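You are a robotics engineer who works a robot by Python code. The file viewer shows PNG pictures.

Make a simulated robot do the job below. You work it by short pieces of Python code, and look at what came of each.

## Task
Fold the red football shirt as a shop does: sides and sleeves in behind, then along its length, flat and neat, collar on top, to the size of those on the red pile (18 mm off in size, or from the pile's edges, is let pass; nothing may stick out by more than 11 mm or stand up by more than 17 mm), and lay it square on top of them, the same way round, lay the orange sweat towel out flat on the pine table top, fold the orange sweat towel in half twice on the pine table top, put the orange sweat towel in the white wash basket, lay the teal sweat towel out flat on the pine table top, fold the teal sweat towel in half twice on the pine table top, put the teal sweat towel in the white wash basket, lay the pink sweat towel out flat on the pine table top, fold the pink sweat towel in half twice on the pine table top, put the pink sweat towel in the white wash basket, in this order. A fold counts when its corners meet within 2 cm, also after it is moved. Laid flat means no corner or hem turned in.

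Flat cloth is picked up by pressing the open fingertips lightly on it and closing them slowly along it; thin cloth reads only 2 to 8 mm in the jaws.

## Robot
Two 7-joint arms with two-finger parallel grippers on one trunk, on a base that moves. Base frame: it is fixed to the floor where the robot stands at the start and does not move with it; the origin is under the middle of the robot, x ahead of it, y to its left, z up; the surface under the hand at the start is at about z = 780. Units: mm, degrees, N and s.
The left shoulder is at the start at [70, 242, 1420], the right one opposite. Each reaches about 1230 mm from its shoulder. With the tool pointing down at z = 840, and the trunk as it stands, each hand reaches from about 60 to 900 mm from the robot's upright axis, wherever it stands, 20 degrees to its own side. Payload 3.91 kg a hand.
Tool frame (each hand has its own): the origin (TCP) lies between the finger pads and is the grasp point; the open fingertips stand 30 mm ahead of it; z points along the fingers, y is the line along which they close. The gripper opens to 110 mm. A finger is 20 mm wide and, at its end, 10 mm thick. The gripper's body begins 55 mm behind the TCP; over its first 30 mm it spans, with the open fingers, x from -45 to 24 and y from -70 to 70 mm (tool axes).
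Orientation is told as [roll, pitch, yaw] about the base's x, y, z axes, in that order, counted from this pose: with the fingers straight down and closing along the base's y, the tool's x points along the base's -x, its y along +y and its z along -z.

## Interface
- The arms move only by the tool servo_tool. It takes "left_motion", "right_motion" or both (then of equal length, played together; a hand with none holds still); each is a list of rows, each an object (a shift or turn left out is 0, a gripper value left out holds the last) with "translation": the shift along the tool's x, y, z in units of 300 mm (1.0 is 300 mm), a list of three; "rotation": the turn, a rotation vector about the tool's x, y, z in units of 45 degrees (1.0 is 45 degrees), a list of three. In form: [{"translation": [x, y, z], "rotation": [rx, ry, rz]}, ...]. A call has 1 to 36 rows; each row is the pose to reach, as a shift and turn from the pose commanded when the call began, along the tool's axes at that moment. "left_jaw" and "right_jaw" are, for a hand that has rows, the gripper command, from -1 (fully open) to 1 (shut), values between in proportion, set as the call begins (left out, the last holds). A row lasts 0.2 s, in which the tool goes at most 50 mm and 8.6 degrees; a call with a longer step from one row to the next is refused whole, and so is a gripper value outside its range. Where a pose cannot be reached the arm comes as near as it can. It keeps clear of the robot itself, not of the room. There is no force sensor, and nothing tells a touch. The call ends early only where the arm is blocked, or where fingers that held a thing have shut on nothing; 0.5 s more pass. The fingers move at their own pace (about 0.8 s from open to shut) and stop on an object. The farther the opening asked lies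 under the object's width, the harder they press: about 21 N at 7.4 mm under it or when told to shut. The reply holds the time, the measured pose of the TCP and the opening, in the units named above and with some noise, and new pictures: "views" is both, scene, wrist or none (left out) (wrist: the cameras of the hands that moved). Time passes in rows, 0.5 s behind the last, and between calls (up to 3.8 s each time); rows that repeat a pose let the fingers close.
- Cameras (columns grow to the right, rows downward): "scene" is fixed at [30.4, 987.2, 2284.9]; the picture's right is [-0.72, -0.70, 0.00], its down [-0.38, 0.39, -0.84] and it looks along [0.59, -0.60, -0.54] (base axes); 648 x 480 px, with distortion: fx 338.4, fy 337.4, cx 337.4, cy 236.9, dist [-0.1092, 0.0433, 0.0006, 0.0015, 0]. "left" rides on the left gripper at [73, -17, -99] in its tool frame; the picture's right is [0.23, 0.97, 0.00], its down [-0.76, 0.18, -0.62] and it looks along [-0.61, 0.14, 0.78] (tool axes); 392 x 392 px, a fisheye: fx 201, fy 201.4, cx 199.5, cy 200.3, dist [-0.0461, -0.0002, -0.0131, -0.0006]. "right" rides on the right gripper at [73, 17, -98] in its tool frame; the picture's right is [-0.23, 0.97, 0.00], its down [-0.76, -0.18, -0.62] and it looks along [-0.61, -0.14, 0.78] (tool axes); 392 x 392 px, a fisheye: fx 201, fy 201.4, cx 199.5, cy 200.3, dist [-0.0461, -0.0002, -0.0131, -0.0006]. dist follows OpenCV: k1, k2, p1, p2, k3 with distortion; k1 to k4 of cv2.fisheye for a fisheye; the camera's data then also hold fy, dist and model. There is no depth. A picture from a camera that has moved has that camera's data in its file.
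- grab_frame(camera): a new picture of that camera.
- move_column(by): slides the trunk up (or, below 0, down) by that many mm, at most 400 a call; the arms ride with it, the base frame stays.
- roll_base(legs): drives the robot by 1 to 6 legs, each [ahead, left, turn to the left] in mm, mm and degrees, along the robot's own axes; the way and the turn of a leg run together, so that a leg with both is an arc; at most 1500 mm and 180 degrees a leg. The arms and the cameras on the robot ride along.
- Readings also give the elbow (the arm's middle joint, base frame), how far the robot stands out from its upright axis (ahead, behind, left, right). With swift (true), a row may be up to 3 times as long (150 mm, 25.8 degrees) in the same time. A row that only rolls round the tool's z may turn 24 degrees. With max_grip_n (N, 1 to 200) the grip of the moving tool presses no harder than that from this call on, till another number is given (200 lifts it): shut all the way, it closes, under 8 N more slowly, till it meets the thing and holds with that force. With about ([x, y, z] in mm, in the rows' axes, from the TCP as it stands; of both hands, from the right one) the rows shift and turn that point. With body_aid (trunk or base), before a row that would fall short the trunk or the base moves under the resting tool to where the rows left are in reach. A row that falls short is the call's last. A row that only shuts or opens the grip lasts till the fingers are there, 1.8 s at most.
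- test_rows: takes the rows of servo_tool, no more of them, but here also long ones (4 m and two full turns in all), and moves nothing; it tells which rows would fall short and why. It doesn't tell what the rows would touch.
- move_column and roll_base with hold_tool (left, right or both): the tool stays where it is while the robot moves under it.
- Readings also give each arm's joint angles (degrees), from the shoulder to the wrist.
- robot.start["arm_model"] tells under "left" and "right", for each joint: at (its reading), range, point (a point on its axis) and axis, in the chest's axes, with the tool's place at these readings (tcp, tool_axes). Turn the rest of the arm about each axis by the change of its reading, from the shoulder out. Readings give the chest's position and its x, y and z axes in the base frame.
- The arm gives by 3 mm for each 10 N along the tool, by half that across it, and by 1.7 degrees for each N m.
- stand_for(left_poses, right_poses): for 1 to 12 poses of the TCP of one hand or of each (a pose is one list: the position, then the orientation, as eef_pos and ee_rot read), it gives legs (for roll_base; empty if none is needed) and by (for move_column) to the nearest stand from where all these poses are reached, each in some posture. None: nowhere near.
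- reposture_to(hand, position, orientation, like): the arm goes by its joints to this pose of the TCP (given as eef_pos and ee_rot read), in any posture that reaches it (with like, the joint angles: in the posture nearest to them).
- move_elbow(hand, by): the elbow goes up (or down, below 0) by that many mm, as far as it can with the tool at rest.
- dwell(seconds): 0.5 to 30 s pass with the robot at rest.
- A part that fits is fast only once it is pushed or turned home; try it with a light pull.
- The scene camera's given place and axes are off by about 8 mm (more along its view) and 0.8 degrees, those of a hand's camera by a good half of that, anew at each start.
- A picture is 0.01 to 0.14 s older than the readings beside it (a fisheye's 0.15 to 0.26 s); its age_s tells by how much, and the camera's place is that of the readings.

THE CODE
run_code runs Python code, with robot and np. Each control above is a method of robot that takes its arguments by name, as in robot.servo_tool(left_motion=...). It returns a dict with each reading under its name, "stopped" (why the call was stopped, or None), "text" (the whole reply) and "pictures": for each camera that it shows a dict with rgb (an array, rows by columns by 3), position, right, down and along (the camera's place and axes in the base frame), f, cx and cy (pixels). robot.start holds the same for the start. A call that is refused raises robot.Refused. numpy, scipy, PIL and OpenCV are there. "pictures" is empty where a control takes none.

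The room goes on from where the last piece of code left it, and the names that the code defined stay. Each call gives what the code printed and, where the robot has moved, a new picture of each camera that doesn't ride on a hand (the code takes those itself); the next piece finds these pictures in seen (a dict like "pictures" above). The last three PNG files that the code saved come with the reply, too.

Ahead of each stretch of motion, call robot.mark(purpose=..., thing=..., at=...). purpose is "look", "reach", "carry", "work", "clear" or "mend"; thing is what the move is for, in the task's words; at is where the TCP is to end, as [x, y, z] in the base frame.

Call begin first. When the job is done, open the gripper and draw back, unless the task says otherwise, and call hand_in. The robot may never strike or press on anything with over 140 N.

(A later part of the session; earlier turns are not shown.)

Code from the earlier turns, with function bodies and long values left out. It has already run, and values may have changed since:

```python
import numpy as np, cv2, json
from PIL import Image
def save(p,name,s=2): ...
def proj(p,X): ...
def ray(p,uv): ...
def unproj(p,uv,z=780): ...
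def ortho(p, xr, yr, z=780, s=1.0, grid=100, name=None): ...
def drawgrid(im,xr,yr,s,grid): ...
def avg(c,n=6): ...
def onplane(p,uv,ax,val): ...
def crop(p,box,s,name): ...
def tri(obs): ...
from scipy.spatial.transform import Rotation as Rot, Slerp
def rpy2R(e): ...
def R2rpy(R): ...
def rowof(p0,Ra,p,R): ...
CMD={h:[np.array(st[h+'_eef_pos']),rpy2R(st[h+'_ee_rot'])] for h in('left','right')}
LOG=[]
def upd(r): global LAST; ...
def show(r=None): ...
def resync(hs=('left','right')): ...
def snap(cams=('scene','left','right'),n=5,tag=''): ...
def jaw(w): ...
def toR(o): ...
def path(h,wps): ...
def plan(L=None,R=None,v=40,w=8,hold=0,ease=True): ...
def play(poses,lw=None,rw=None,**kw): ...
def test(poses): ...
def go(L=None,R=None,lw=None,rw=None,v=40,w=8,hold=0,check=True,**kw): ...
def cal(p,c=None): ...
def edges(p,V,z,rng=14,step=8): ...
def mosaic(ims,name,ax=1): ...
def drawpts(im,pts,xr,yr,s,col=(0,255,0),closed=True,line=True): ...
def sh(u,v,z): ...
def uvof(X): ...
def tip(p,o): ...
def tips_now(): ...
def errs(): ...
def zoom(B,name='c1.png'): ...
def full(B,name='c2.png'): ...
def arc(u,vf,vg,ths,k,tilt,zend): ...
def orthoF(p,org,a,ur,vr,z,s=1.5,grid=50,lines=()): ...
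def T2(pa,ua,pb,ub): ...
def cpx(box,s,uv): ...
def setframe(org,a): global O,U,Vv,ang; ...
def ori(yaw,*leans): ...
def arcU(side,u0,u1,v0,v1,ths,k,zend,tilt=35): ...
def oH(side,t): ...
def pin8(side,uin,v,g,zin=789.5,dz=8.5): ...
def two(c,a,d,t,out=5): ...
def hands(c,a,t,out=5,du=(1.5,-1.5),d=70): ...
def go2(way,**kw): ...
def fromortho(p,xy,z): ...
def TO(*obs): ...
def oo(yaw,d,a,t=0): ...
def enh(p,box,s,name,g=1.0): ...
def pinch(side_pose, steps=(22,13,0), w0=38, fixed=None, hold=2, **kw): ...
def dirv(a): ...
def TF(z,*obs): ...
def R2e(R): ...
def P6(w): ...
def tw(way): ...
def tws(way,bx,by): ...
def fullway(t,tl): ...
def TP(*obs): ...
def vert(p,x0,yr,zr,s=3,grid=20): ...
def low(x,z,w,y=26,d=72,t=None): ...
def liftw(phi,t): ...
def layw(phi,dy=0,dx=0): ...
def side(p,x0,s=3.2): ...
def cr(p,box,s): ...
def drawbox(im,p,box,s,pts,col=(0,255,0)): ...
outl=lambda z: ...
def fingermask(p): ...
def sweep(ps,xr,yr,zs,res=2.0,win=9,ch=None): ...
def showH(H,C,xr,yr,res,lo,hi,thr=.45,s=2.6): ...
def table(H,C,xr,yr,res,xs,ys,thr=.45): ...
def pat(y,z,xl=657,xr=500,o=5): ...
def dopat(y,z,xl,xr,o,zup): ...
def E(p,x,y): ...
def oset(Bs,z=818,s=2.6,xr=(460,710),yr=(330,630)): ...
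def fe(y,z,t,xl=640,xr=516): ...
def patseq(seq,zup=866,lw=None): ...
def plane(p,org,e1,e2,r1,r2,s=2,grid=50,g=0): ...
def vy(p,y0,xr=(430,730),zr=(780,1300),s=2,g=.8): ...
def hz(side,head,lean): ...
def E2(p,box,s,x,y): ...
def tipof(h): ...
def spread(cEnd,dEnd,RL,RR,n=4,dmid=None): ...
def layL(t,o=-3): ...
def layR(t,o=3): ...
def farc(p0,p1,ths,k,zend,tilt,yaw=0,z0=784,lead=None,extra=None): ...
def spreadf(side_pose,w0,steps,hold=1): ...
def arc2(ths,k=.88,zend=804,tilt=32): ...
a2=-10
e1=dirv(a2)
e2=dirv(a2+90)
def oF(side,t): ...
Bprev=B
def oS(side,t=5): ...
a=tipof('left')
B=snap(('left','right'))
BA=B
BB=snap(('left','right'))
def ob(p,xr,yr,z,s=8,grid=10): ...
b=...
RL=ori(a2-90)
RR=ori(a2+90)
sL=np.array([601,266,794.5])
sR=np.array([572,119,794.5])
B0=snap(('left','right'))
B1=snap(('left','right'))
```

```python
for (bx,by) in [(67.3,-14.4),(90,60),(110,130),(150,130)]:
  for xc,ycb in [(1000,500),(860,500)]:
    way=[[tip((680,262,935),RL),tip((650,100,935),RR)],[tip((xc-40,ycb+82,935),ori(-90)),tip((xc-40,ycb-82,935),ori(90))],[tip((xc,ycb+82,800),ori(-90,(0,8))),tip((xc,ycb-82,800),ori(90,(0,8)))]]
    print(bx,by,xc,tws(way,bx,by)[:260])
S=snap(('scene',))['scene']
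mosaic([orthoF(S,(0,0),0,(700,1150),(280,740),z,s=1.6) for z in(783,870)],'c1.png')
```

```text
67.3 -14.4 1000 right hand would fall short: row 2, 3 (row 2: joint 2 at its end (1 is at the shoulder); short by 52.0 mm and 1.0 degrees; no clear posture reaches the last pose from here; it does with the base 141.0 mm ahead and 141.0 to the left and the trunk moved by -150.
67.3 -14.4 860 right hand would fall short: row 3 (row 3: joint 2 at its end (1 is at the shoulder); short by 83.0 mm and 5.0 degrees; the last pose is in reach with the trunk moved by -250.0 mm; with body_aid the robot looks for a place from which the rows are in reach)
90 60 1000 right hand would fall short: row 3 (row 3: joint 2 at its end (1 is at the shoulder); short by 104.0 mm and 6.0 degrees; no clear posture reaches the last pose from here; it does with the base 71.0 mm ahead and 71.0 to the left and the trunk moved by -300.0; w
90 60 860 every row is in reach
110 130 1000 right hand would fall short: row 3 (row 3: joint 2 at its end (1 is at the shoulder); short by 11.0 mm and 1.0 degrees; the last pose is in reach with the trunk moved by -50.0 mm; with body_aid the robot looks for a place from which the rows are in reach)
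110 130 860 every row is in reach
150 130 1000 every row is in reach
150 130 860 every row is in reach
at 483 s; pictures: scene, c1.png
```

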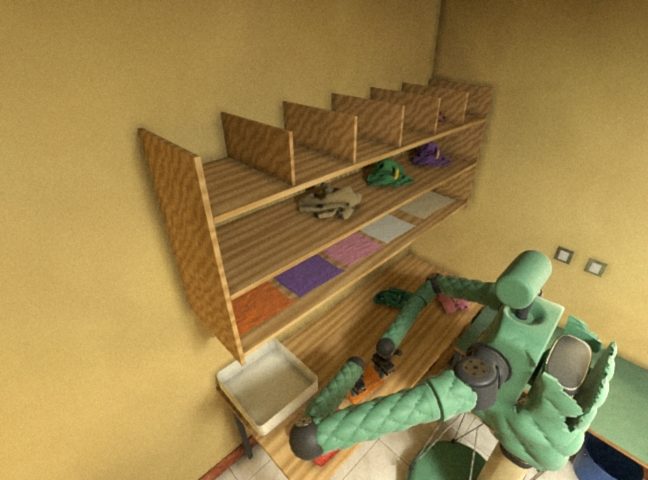

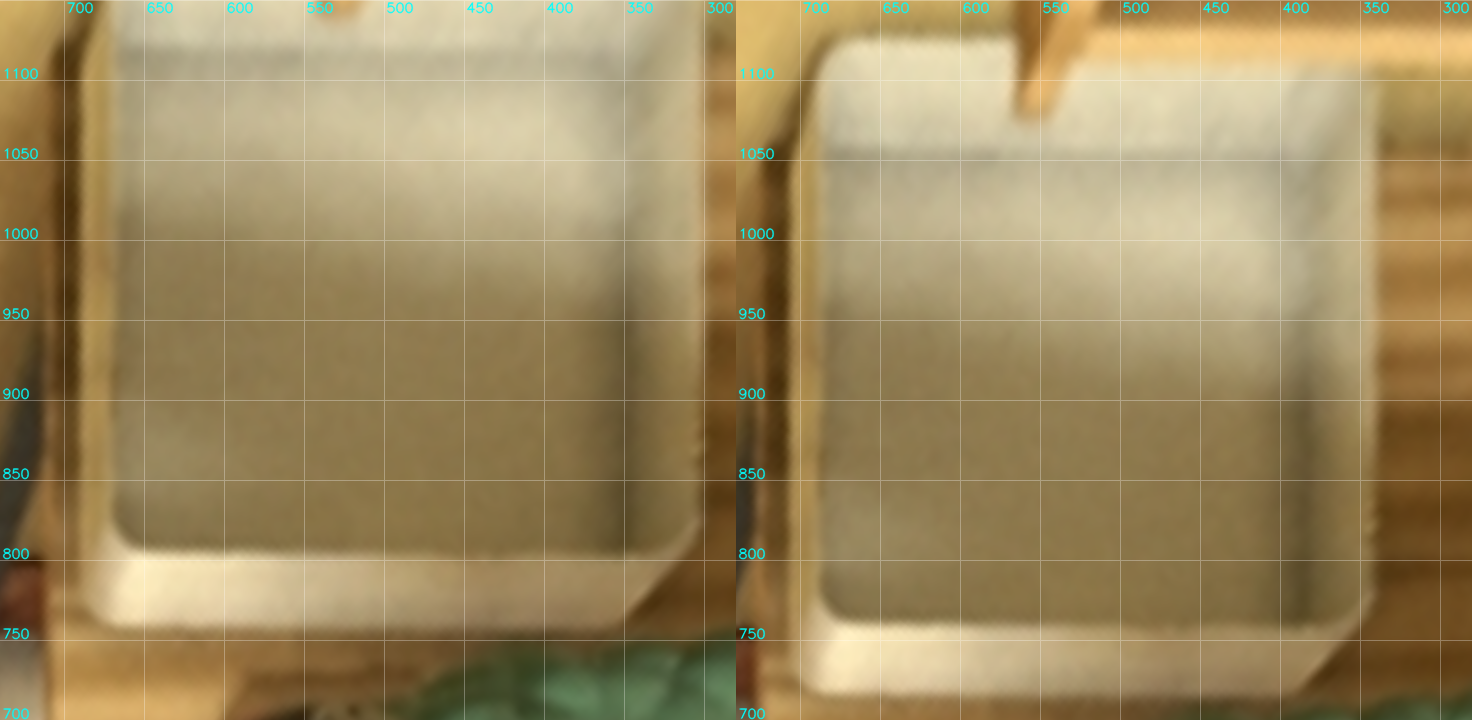

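```python
print([ (j['range']) for j in robot.start['arm_model']['left']['joints']] if 'joints' in robot.start['arm_model']['left'] else robot.start['arm_model']['left'])
for (bx,by) in [(67.3,170),(67.3,220),(90,190),(67.3,270)]:
  for xc,ycb in [(1010,515)]:
    way=[[tip((680,262+by,935),RL),tip((650,100+by,935),RR)],[tip((xc-40,ycb+82,935),ori(-90)),tip((xc-40,ycb-82,935),ori(90))],[tip((xc,ycb+82,795),ori(-90,(0,8))),tip((xc,ycb-82,795),ori(90,(0,8)))]]
    print(bx,by,xc,tws(way,bx,by)[:260])
B=snap(('left','right'))
mosaic([orthoF(B['left'],(0,0),0,(540,740),(160,320),795,s=4,grid=20),orthoF(B['right'],(0,0),0,(520,720),(20,180),795,s=4,grid=20)],'c2.png')
```

```text
{'at': [36.14, 52.16, -37.95, 95.49, 60.42, -96.51, 26.93], 'range': [[-66.0, 170.0], [-23.0, 147.0], [-147.0, 147.0], [2.0, 144.0], [-164.0, 164.0], [-115.0, 115.0], [-172.0, 172.0]], 'point': [[56.5, 153.3, 1.6], [56.5, 239.9, 1.7], [116.0, 368.2, -77.8], [289.0, 653.4, -260.5], [446.9, 609.2, -258.0], [746.7, 456.0, -214.7], [747.7, 456.2, -269.7]], 'axis': [[0.0, -1.0, -0.0018], [0.802, -0.0011, 0.5974], [-0.3665, -0.7906, 0.4906], [-0.1211, -0.4822, -0.8676], [-0.8832, 0.4513, -0.1275], [-0.4538, -0.891, -0.0103], [-0.0174, -0.0027, 0.9998]], 'slides': [False, False, False, False, False, False, False], 'tcp': [750.0, 456.5, -404.7], 'tool_axes': [[-0.9998, 0.0011, -0.0174], [0.001, 1.0, 0.0027], [0.0174, 0.0027, -0.9998]]}
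67.3 170 1010 right hand would fall short: row 3 (row 3: joint 2 at its end (1 is at the shoulder); short by 58.0 mm and 4.0 degrees; the last pose is in reach with the trunk moved by -200.0 mm; with body_aid the robot looks for a place from which the rows are in reach)
67.3 220 1010 right hand would fall short: row 3 (row 3: the arm is stretched; short by 25.0 mm and 1.0 degrees; the last pose is in reach with the trunk moved by -100.0 mm; with body_aid the robot looks for a place from which the rows are in reach)
90 190 1010 right hand would fall short: row 3 (row 3: joint 2 at its end (1 is at the shoulder); short by 17.0 mm and 1.0 degrees; the last pose is in reach with the trunk moved by -50.0 mm; with body_aid the robot looks for a place from which the rows are in reach)
67.3 270 1010 every row is in reach
at 483 s; pictures: scene, c2.png
```

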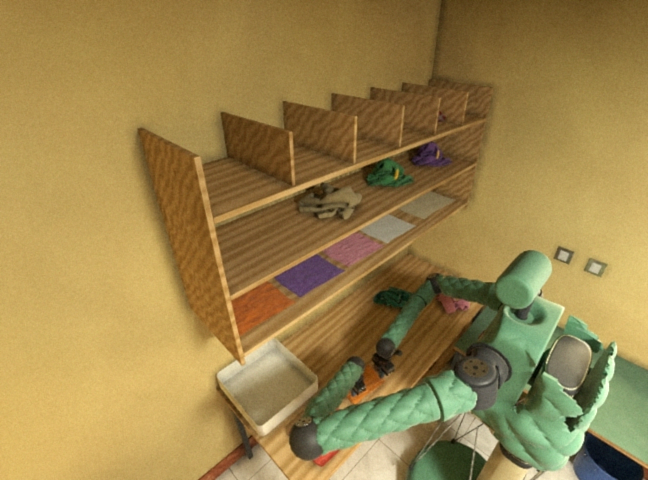

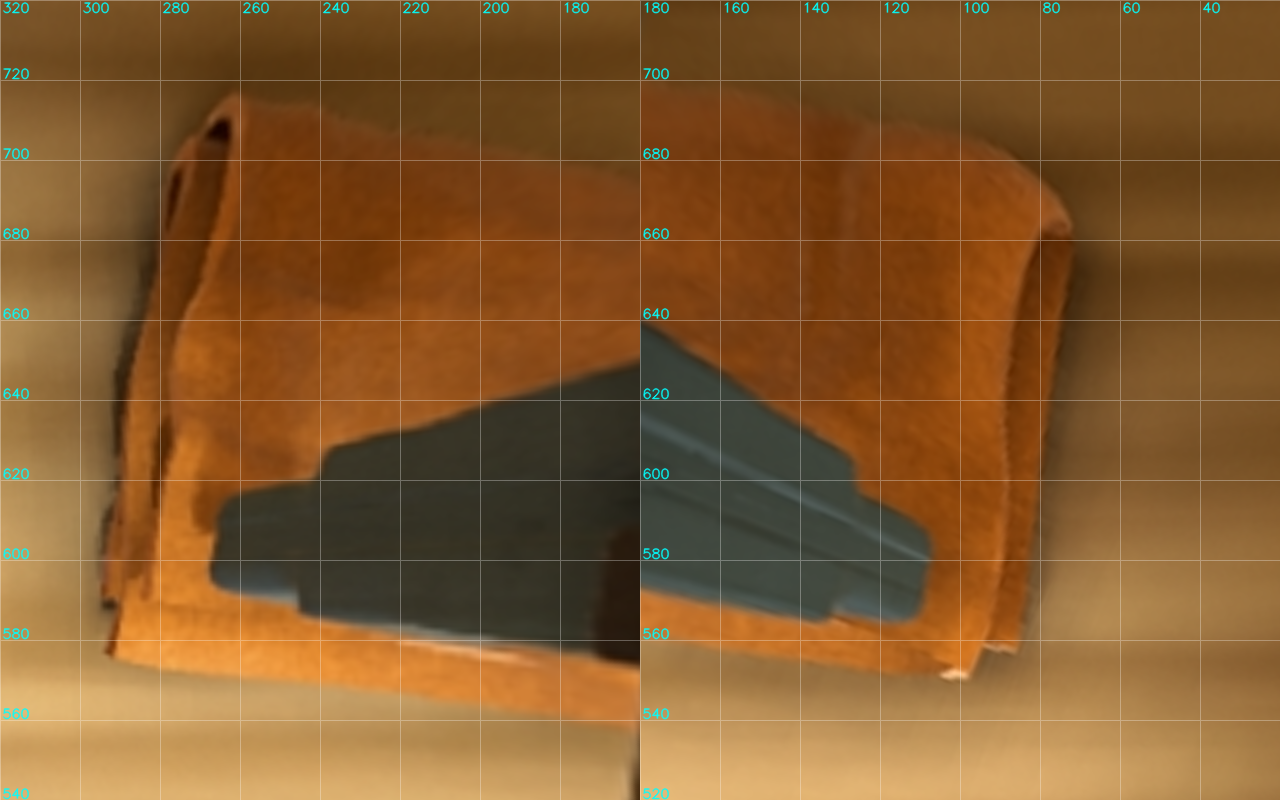

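```python
robot.mark(purpose='reach',thing='orange sweat towel (folded)',at=[656,254,820])
pL=np.array([656,254,789.]); pR=np.array([624,108,789.])
go(L=[tip(pL+[-15,4,34],RL),tip(pL+[0,0,22],RL),tip(pL,RL)],R=[tip(pR+[-15,0,34],RR),tip(pR+[0,0,22],RR),tip(pR,RR)],lw=72,rw=72,v=16); show()
B0=snap(('left','right'))
pinch({'left':(pL,RL),'right':(pR,RR)},steps=(56,42,28,0),w0=72,hold=1); show()
B1=snap(('left','right'))
go(L=[tip(pL+[0,0,50],RL)],R=[tip(pR+[0,0,50],RR)],v=20); show()
B2=snap(('left','right'))
mosaic([np.concatenate([enh(b[h],(90,80,310,230),3,None,g=.6) for h in('left','right')],1) for b in(B0,B1,B2)],'c1.png',0)
```

```text
left [657.0, 254.3, 821.9] [0.2, -0.4, -100.1] w 71.3 cmd [656. 254. 819.] [   0.    0. -100.] elb [457.0, 652.0, 1252.0] q [76.0, 54.3, -113.1, 116.3, 64.8, -63.4, -31.2]
right [623.4, 107.6, 823.0] [0.0, 0.0, 80.1] w 72.1 cmd [624. 108. 819.] [ 0.  0. 80.] elb [607.0, -388.0, 1104.0] q [62.6, 18.6, -98.0, 106.5, 59.7, -82.2, 12.7]
t 485.2 stopped None base [67.3, -14.4, 0.9] chest [78.3, -12.5, 1348.6]
left [656.2, 254.0, 821.7] [0.1, -0.5, -100.2] w 21.3 cmd [656. 254. 819.] [   0.    0. -100.] elb [457.0, 652.0, 1251.0] q [75.8, 54.3, -112.9, 116.3, 64.9, -63.4, -31.4]
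right [624.2, 108.4, 823.3] [0.0, -0.3, 80.1] w 19.2 cmd [624. 108. 819.] [ 0.  0. 80.] elb [606.0, -388.0, 1103.0] q [62.5, 18.7, -97.8, 106.5, 59.5, -82.0, 12.5]
t 491.0 stopped None base [67.3, -14.4, 0.9] chest [77.9, -12.5, 1348.3]
left [656.4, 255.1, 868.1] [0.2, -0.4, -100.1] w 20.2 cmd [656. 254. 869.] [   0.    0. -100.] elb [447.0, 664.0, 1271.0] q [78.5, 56.4, -111.2, 119.9, 67.2, -66.7, -31.6]
right [623.9, 107.9, 870.1] [0.0, -0.1, 80.0] w 18.1 cmd [624. 108. 869.] [ 0.  0. 80.] elb [617.0, -392.0, 1126.0] q [65.2, 19.1, -96.2, 109.9, 62.4, -84.8, 14.1]
t 492.2 stopped None base [67.3, -14.4, 0.9] chest [80.1, -11.9, 1348.6]
at 492 s; pictures: scene, c1.png
```

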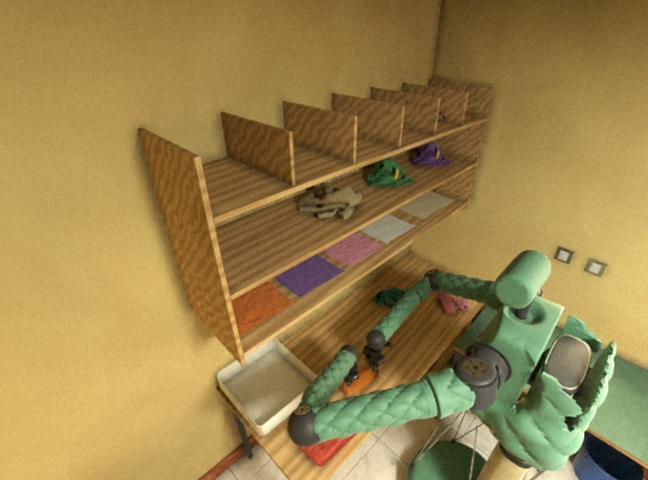

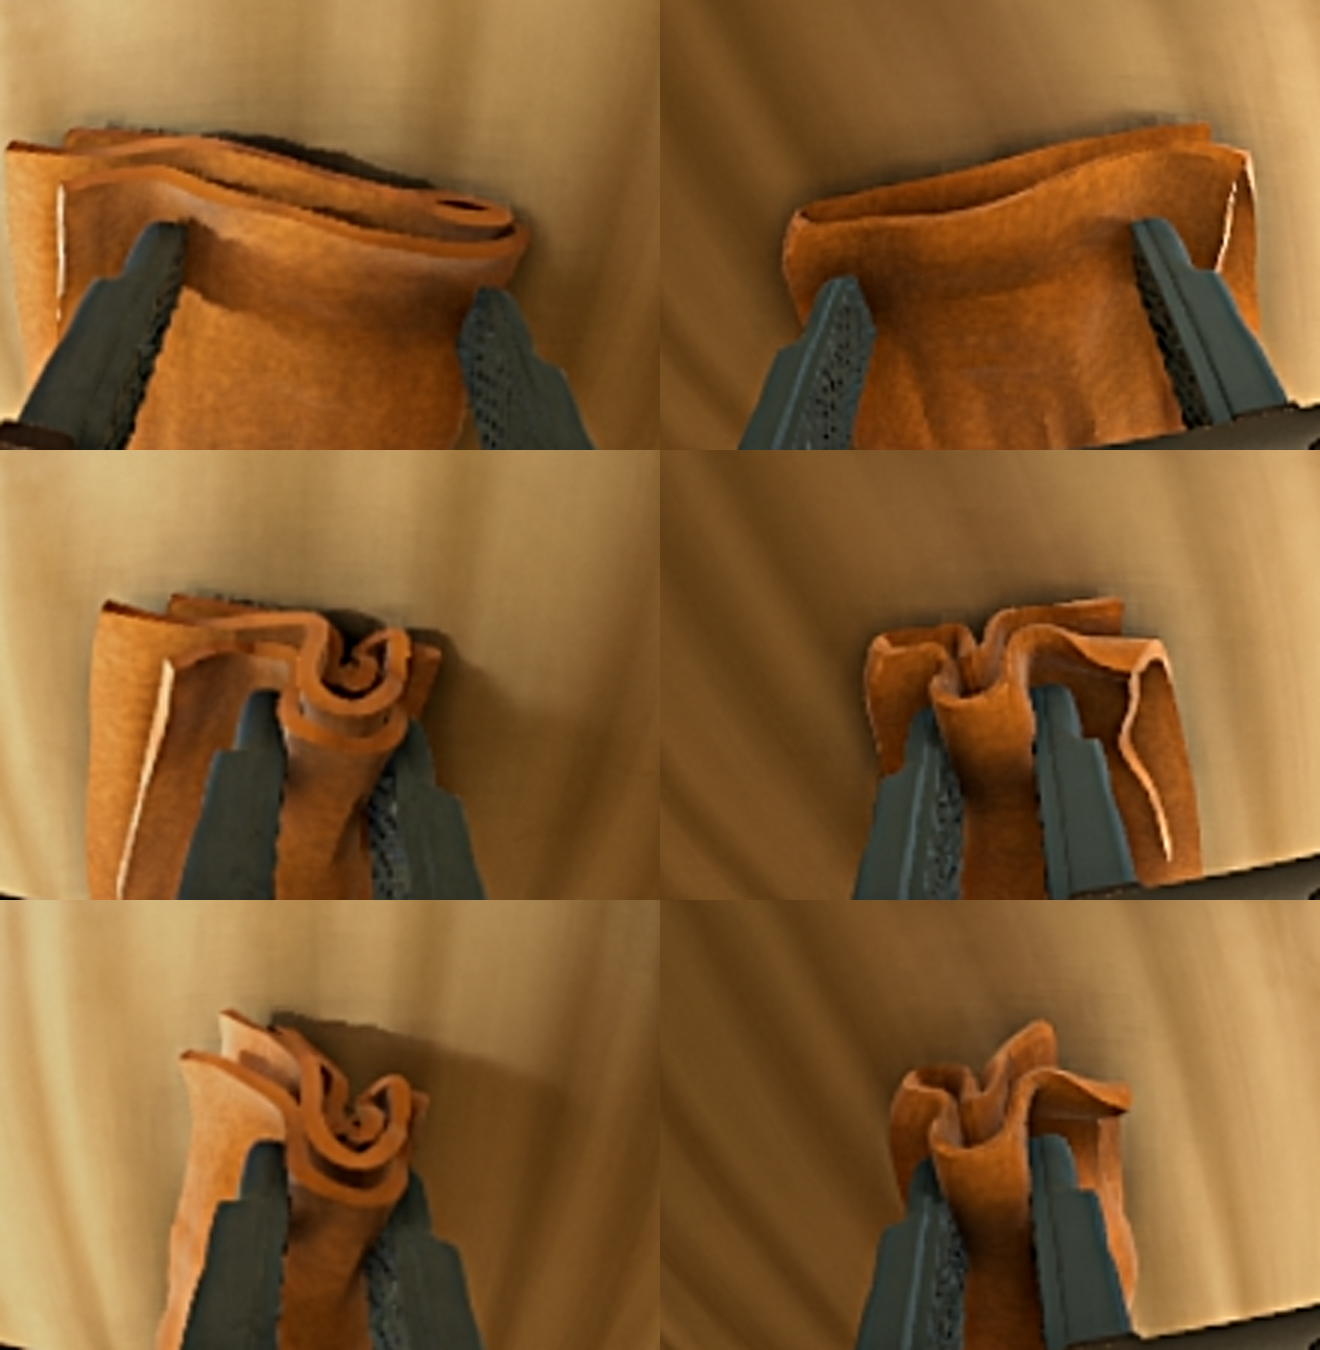

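```python
robot.mark(purpose='carry',thing='orange sweat towel to the white wash basket',at=[1010,590,822])
go(L=[tip(pL+[10,0,160],RL)],R=[tip(pR+[10,0,160],RR)],v=40)
r=upd(robot.roll_base(legs=[[37,274,-0.9]])); resync(); show(); print(r['text'][:300])
```

```text
left [707.3, 515.8, 977.4] [0.2, -0.6, -101.1] w 20.2 cmd [707.3 515.8 977.4] [   0.2   -0.6 -101.1] elb [483.0, 942.0, 1321.0] q [87.3, 59.2, -108.4, 124.8, 76.2, -73.3, -33.1]
right [672.1, 368.8, 979.3] [0.0, -0.1, 79.0] w 18.1 cmd [672.1 368.8 979.3] [ 0.  -0.1 79. ] elb [666.0, -136.0, 1178.0] q [71.2, 19.6, -90.6, 114.5, 70.4, -90.8, 15.6]
t 496.3 stopped None base [105.4, 256.3, -0.0] chest [116.4, 259.7, 1346.2]
time_s: 496.3
left_eef_pos: [707.3, 515.8, 977.4]
left_ee_rot: [0.2, -0.6, -101.1]
left_width: 20.2
left_joint angles: [87.3, 59.2, -108.4, 124.8, 76.2, -73.3, -33.1]
left_elbow: [483.0, 942.0, 1321.0]
right_eef_pos: [672.1, 368.8, 979.3]
right_ee_rot: [0.0, -0.1, 79.0]
right_width: 18.1
right_joint
at 496 s; pictures: scene
```

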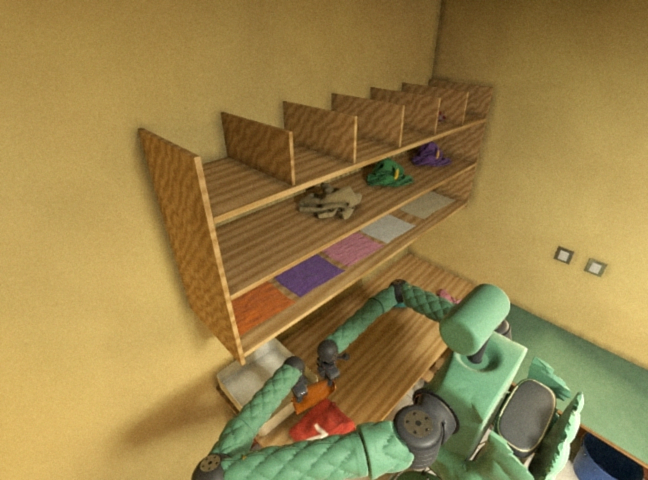

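```python
def rigid(c,rot,tilt=0,tdir=0):
    """both hands moved as one: midpoint of the tips to c, turned by rot about z (from the stored pair), wrists leaning tilt toward tdir"""
    Rz=Rot.from_euler('z',rot,degrees=True).as_matrix(); out=[]
    T=Rot.from_rotvec(np.array([-np.sin(np.radians(tdir)),np.cos(np.radians(tdir)),0])*tilt,degrees=True).as_matrix()
    for h in('left','right'):
        d,R=PAIR[h]; out.append(tip(np.array(c,float)+Rz@d,T@Rz@R))
    return out
def storepair(RL_=None,RR_=None):
    global PAIR
    a,b=tipof('left'),tipof('right'); c=(a+b)/2; a[2]=b[2]=c[2]
    PAIR={'left':(a-c,CMD['left'][1] if RL_ is None else RL_),'right':(b-c,CMD['right'][1] if RR_ is None else RR_)}; return c
c0=storepair(ori(-101),ori(79)); print(c0)
go2([rigid((800,490,946),6),rigid((890,512,925),11,4)],v=40); show()
B=snap(); full(B)
```

```text
[689.72613508 442.16148119 948.35093669]
left [895.4, 586.6, 955.3] [-3.9, -0.1, -90.3] w 20.0 cmd [895.4 587.3 954.9] [ -4.   0. -90.] elb [539.0, 897.0, 1314.0] q [86.4, 51.6, -105.7, 96.2, 87.9, -74.2, -45.0]
right [889.1, 436.0, 954.7] [4.0, 0.0, 89.8] w 17.8 cmd [888.8 436.7 954.9] [ 4.  0. 90.] elb [692.0, -26.9, 1195.0] q [73.5, 7.8, -88.0, 78.6, 77.2, -87.4, -19.2]
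t 498.8 stopped None base [105.4, 256.1, -0.0] chest [119.2, 259.7, 1346.5]
at 499 s; pictures: scene, c2.png
```

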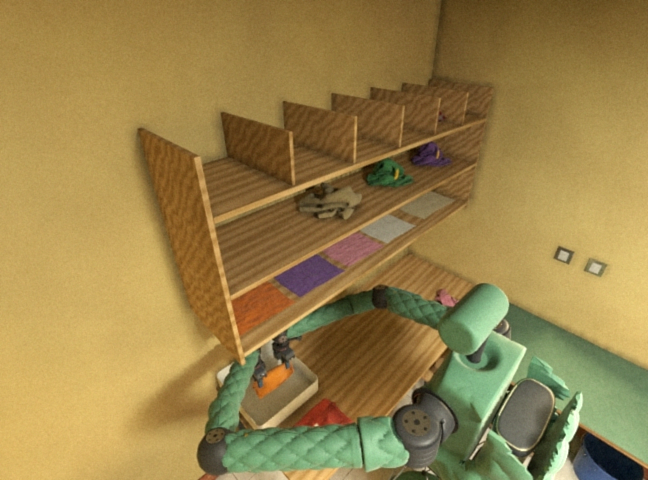

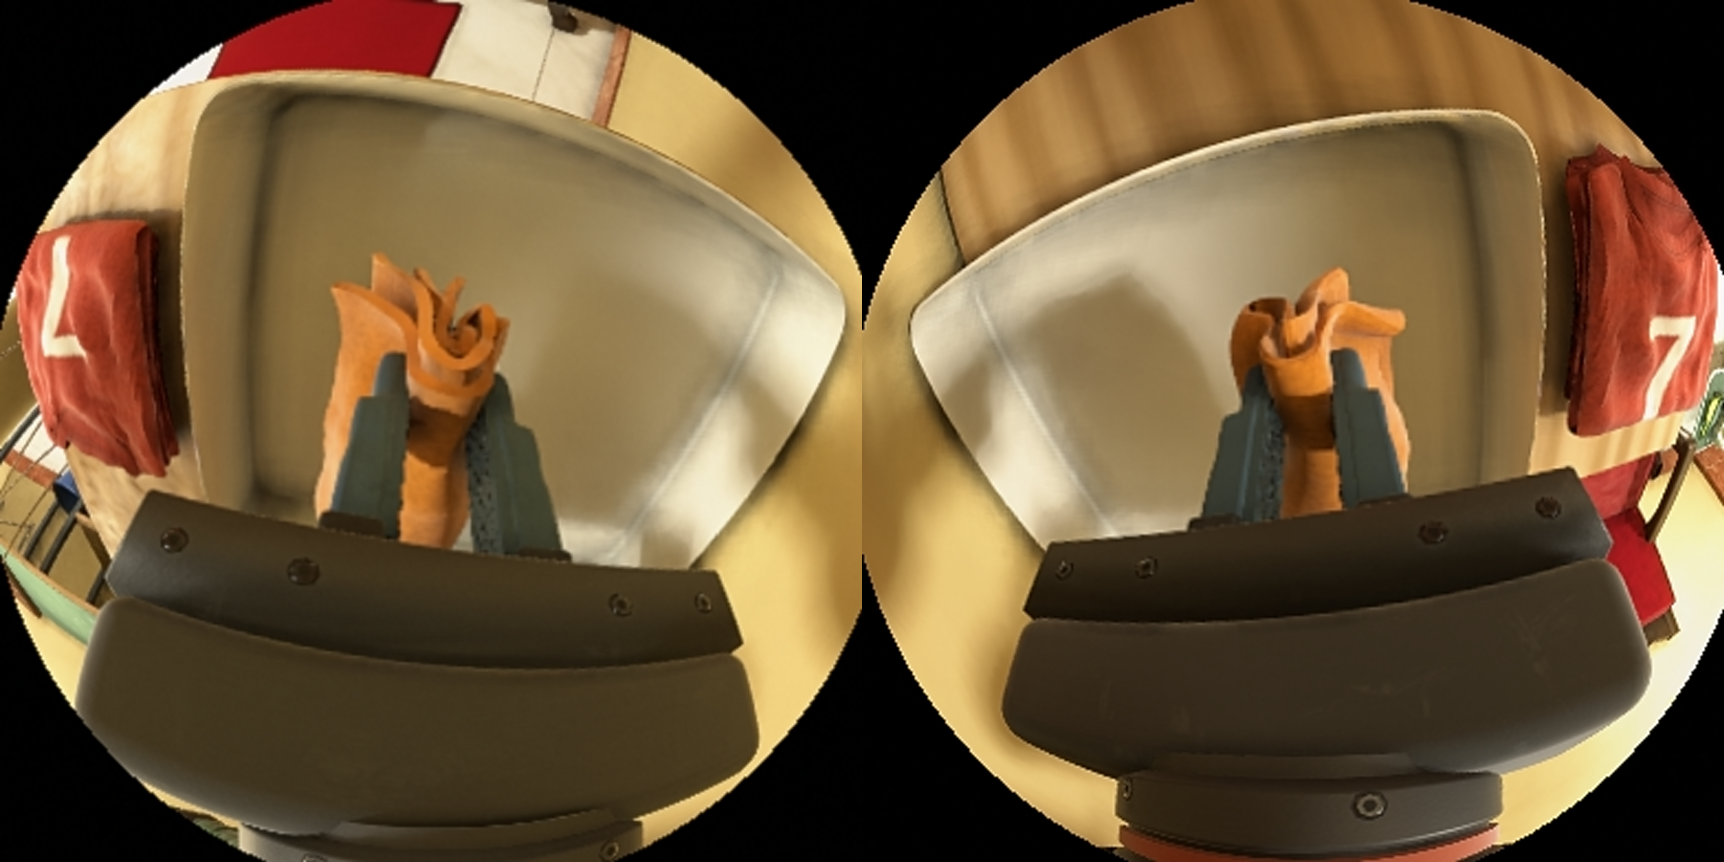

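```python
go2([rigid((915,515,870),11,12),rigid((950,515,832),11,14),rigid((990,515,811),11,9),rigid((1018,515,801),11,0)],v=22); show()
B=snap(('left','right'))
mosaic([enh(B[h],(70,40,330,240),3,None,g=.6) for h in('left','right')],'c1.png')
```

```text
left [1021.7, 589.7, 832.3] [-0.3, 0.0, -89.9] w 18.6 cmd [1021.3  590.3  831. ] [  0.   0. -90.] elb [612.0, 802.0, 1245.0] q [78.3, 38.3, -105.9, 69.6, 88.7, -64.9, -56.6]
right [1015.4, 439.1, 832.8] [0.1, -0.3, 90.3] w 17.6 cmd [1014.7  439.7  831. ] [ 0.  0. 90.] elb [679.0, 76.0, 1161.0] q [70.0, -3.1, -91.5, 47.2, 75.1, -75.6, -38.3]
t 501.5 stopped None base [105.3, 256.1, -0.0] chest [119.3, 259.4, 1345.4]
at 501 s; pictures: scene, c1.png
```

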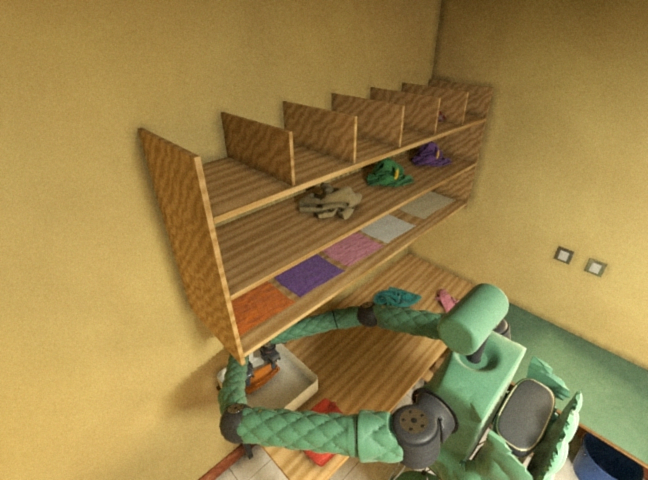

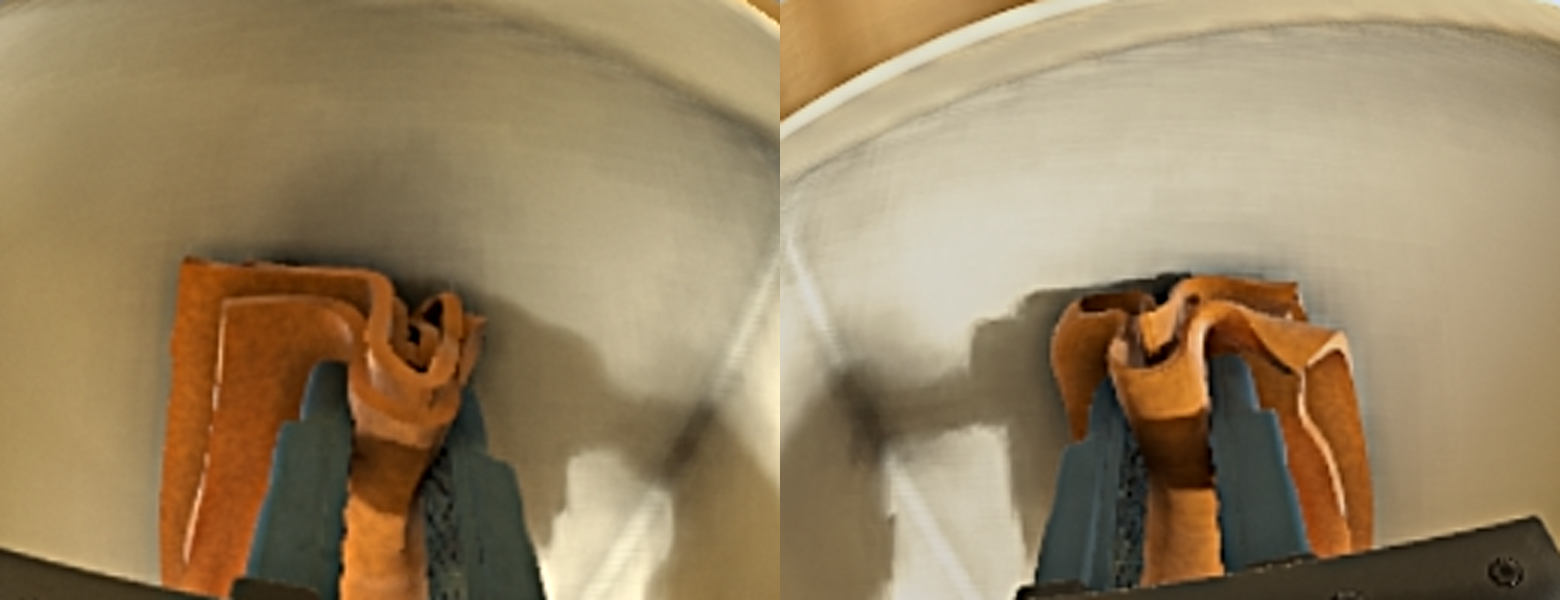

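```python
robot.mark(purpose='clear',thing='orange sweat towel in the basket',at=[1018,590,870])
P=rigid((1018,515,798),11,0)
for wv in(36,54,74):
    go(L=[P[0]],R=[P[1]],lw=wv,rw=wv,hold=0,check=False)
show()
B0=snap(('left','right'))
go2([rigid((1010,515,820),11,0),rigid((975,515,850),11,0)],v=25); show()
B=snap(('left','right'))
mosaic([np.concatenate([enh(b[h],(70,40,330,240),3,None,g=.6) for h in('left','right')],1) for b in(B0,B)],'c1.png',0)
```

```text
left [1021.8, 589.9, 829.8] [-0.2, 0.1, -89.9] w 74.2 cmd [1021.3  590.3  828. ] [  0.   0. -90.] elb [612.0, 802.0, 1244.0] q [78.1, 38.2, -105.9, 69.5, 88.5, -64.8, -56.5]
right [1015.6, 438.6, 829.7] [-0.1, -0.1, 89.8] w 73.7 cmd [1014.7  439.7  828. ] [ 0.  0. 90.] elb [678.0, 77.0, 1160.0] q [69.9, -3.2, -91.5, 47.0, 74.8, -75.5, -37.7]
t 508.2 stopped None base [105.3, 256.1, -0.0] chest [119.7, 259.5, 1345.3]
left [976.8, 590.3, 882.2] [-0.1, 0.2, -89.9] w 74.5 cmd [978.3 590.3 880. ] [  0.   0. -90.] elb [584.0, 846.0, 1279.0] q [82.0, 44.1, -106.6, 81.4, 86.7, -67.0, -50.6]
right [971.4, 439.3, 881.0] [0.0, -0.1, 89.8] w 74.5 cmd [971.7 439.7 880. ] [ 0.  0. 90.] elb [687.0, 25.0, 1177.1] q [71.7, 2.3, -90.7, 61.7, 74.0, -79.7, -29.1]
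t 510.1 stopped None base [105.3, 256.1, -0.0] chest [119.6, 259.7, 1346.3]
at 510 s; pictures: scene, c1.png
```

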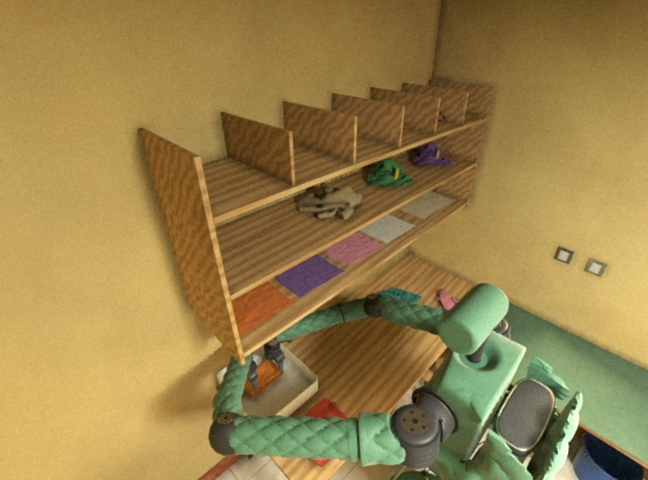

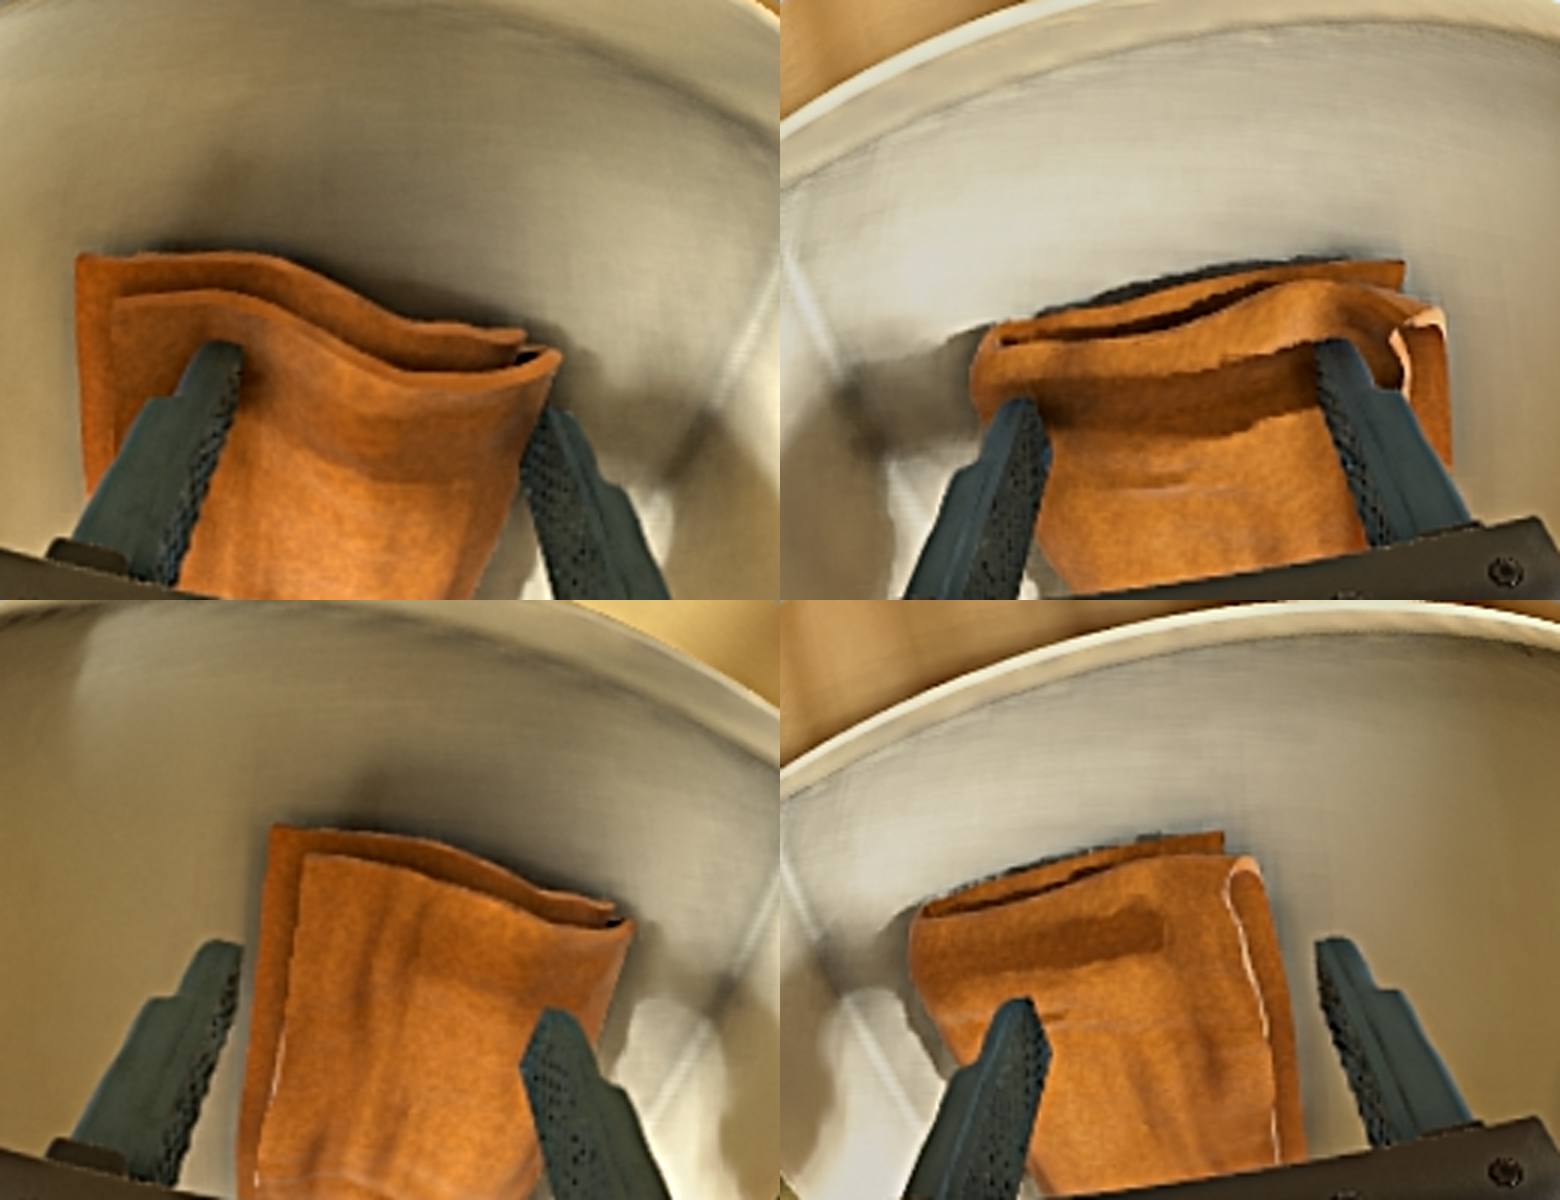

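```python
mosaic([ob(B['left'],(920,1080),(560,650),795,s=6),ob(B['right'],(920,1080),(385,475),795,s=6)],'c1.png')
print([cal(B[h])['position'].round(0) for h in('left','right')])
```

```text
[array([960., 663., 980.]), array([954., 363., 989.])]
at 510 s; pictures: c1.png
```

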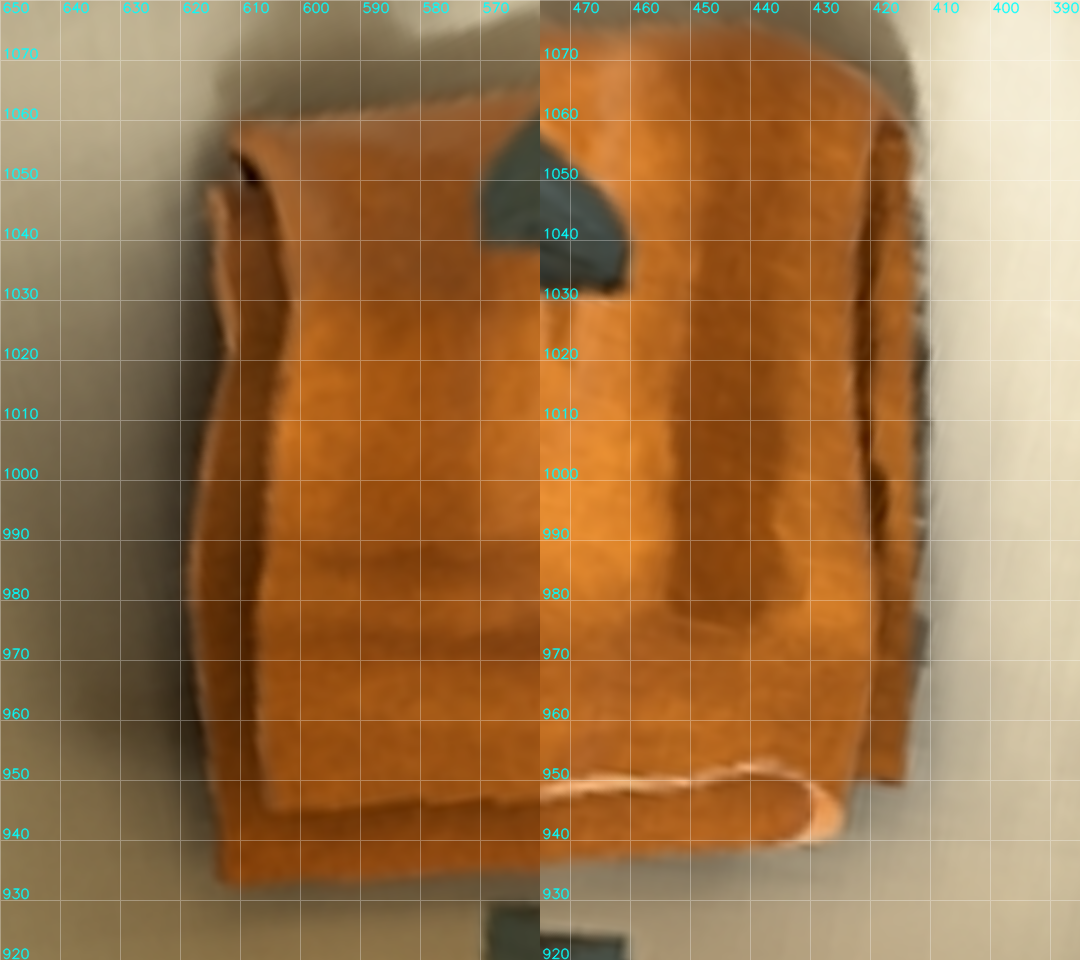

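```python
robot.mark(purpose='look',thing='orange sweat towel: lower corners',at=[985,590,872])
go(L=[tip((985,575,846),ori(-90,(90,35)))],v=30); show()
BS=snap(('left',),n=8)
print(cal(BS['left'])['position'].round(0))
enh(BS['left'],(110,40,290,180),8,'c1.png',g=.8)
Image.fromarray(plane(BS['left'],[0,612,0],[-1,0,0],[0,0,1],(-1080,-910),(765,835),s=9,grid=10,g=.8)).save('c2.png')
```

```text
left [984.4, 591.9, 872.2] [0.4, -34.9, -90.3] w 74.5 cmd [985.  592.2 870.6] [ -0. -35. -90.] elb [537.0, 877.0, 1210.0] q [69.2, 48.6, -90.4, 73.7, 117.0, -58.3, -79.4]
right [971.2, 439.1, 880.8] [0.0, -0.1, 89.9] w 74.5 cmd [971.7 439.7 880. ] [ 0.  0. 90.] elb [687.0, 25.0, 1177.1] q [71.7, 2.4, -90.7, 61.8, 74.0, -79.6, -29.1]
t 512.5 stopped None base [105.3, 256.1, -0.0] chest [119.5, 260.1, 1346.8]
[967. 708. 910.]
at 513 s; pictures: scene, c1.png, c2.png
```

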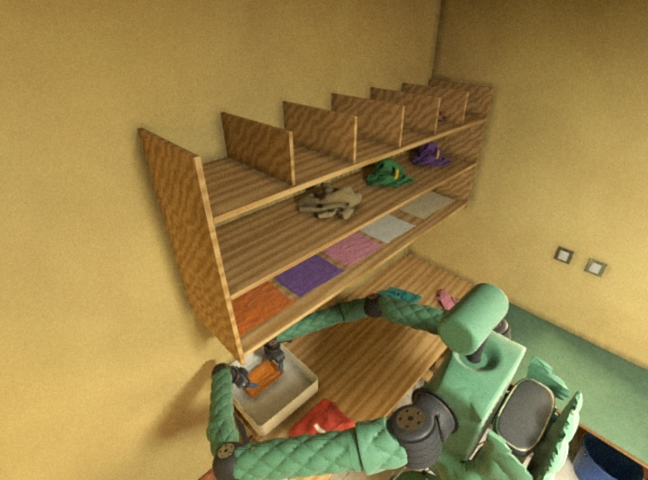

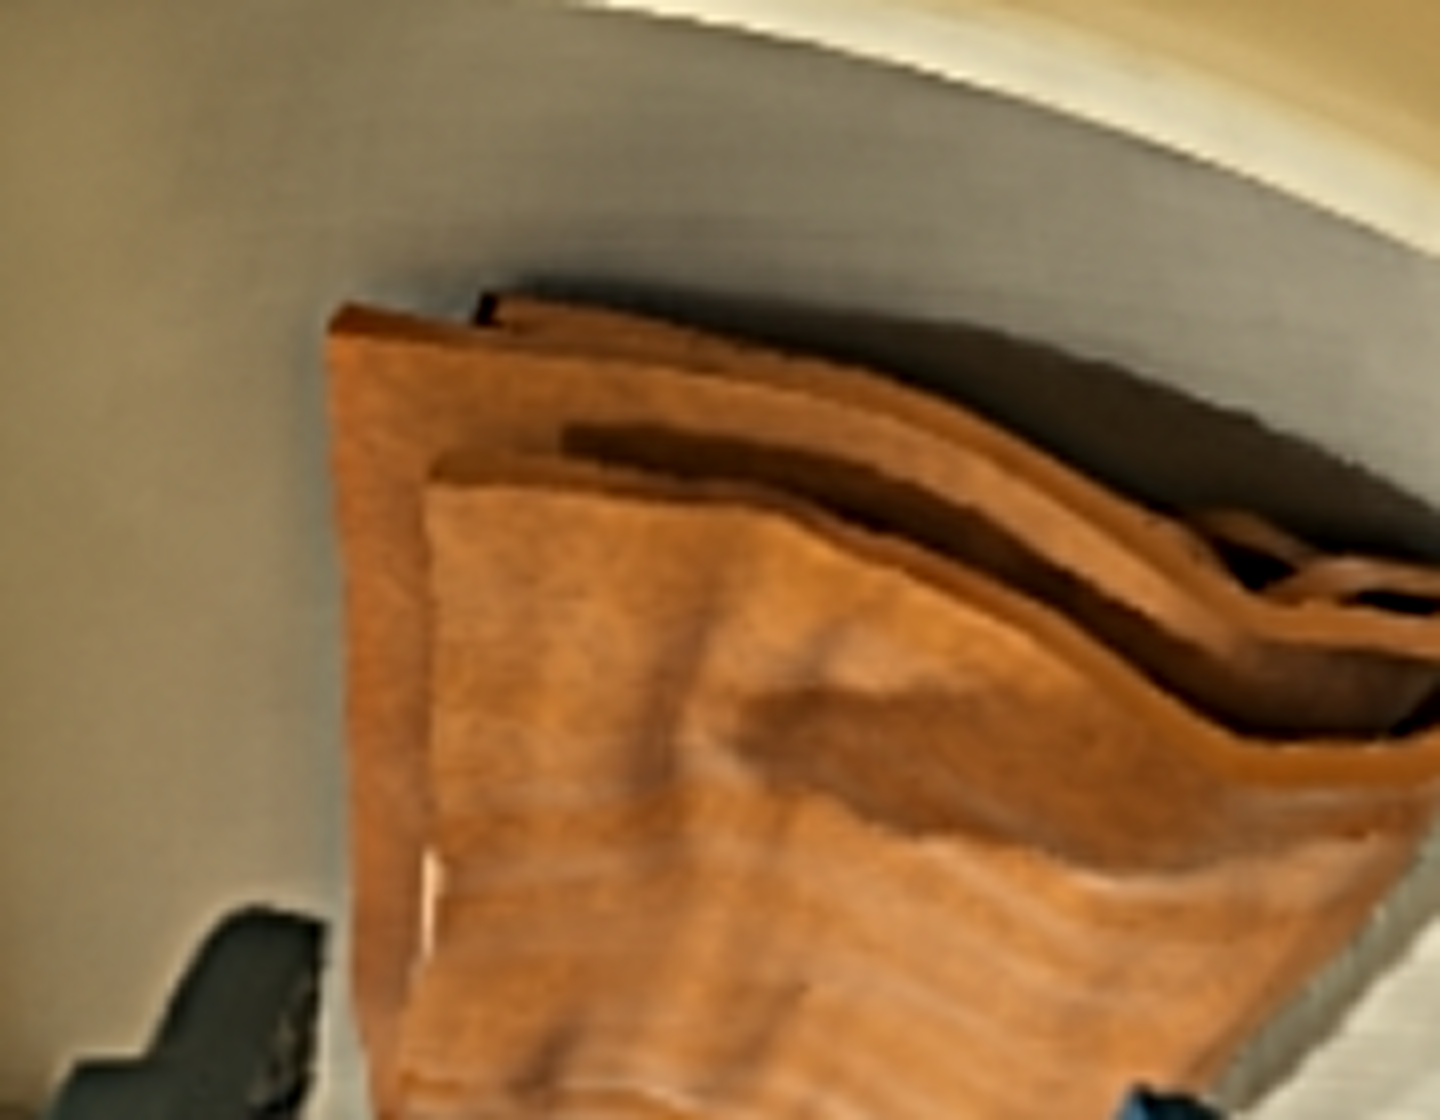

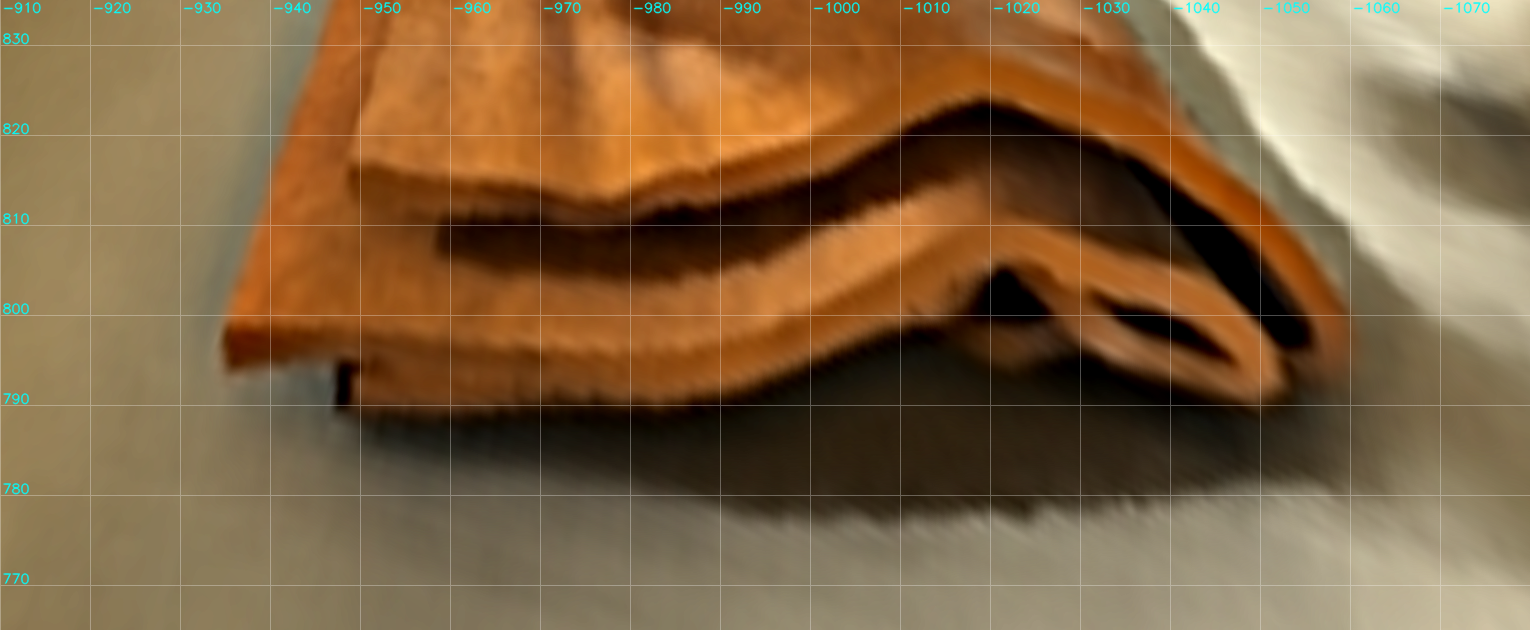

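```python
Ls=[p for p in LOG if p['cam']=='left'][-8:]
print([(p['tcp'].round(0),p['w']) for p in Ls])
mosaic([enh(p,(140,95,245,200),6,None,g=.9) for p in Ls[2:5]],'c1.png')
```

```text
[(array([657., 254., 822.]), 71.3), (array([656., 254., 822.]), 21.3), (array([656., 255., 868.]), 20.2), (array([895., 587., 955.]), 20.0), (array([1022.,  590.,  832.]), 18.6), (array([1022.,  590.,  830.]), 74.2), (array([977., 590., 882.]), 74.5), (array([984., 592., 872.]), 74.5)]
at 513 s; pictures: c1.png
```

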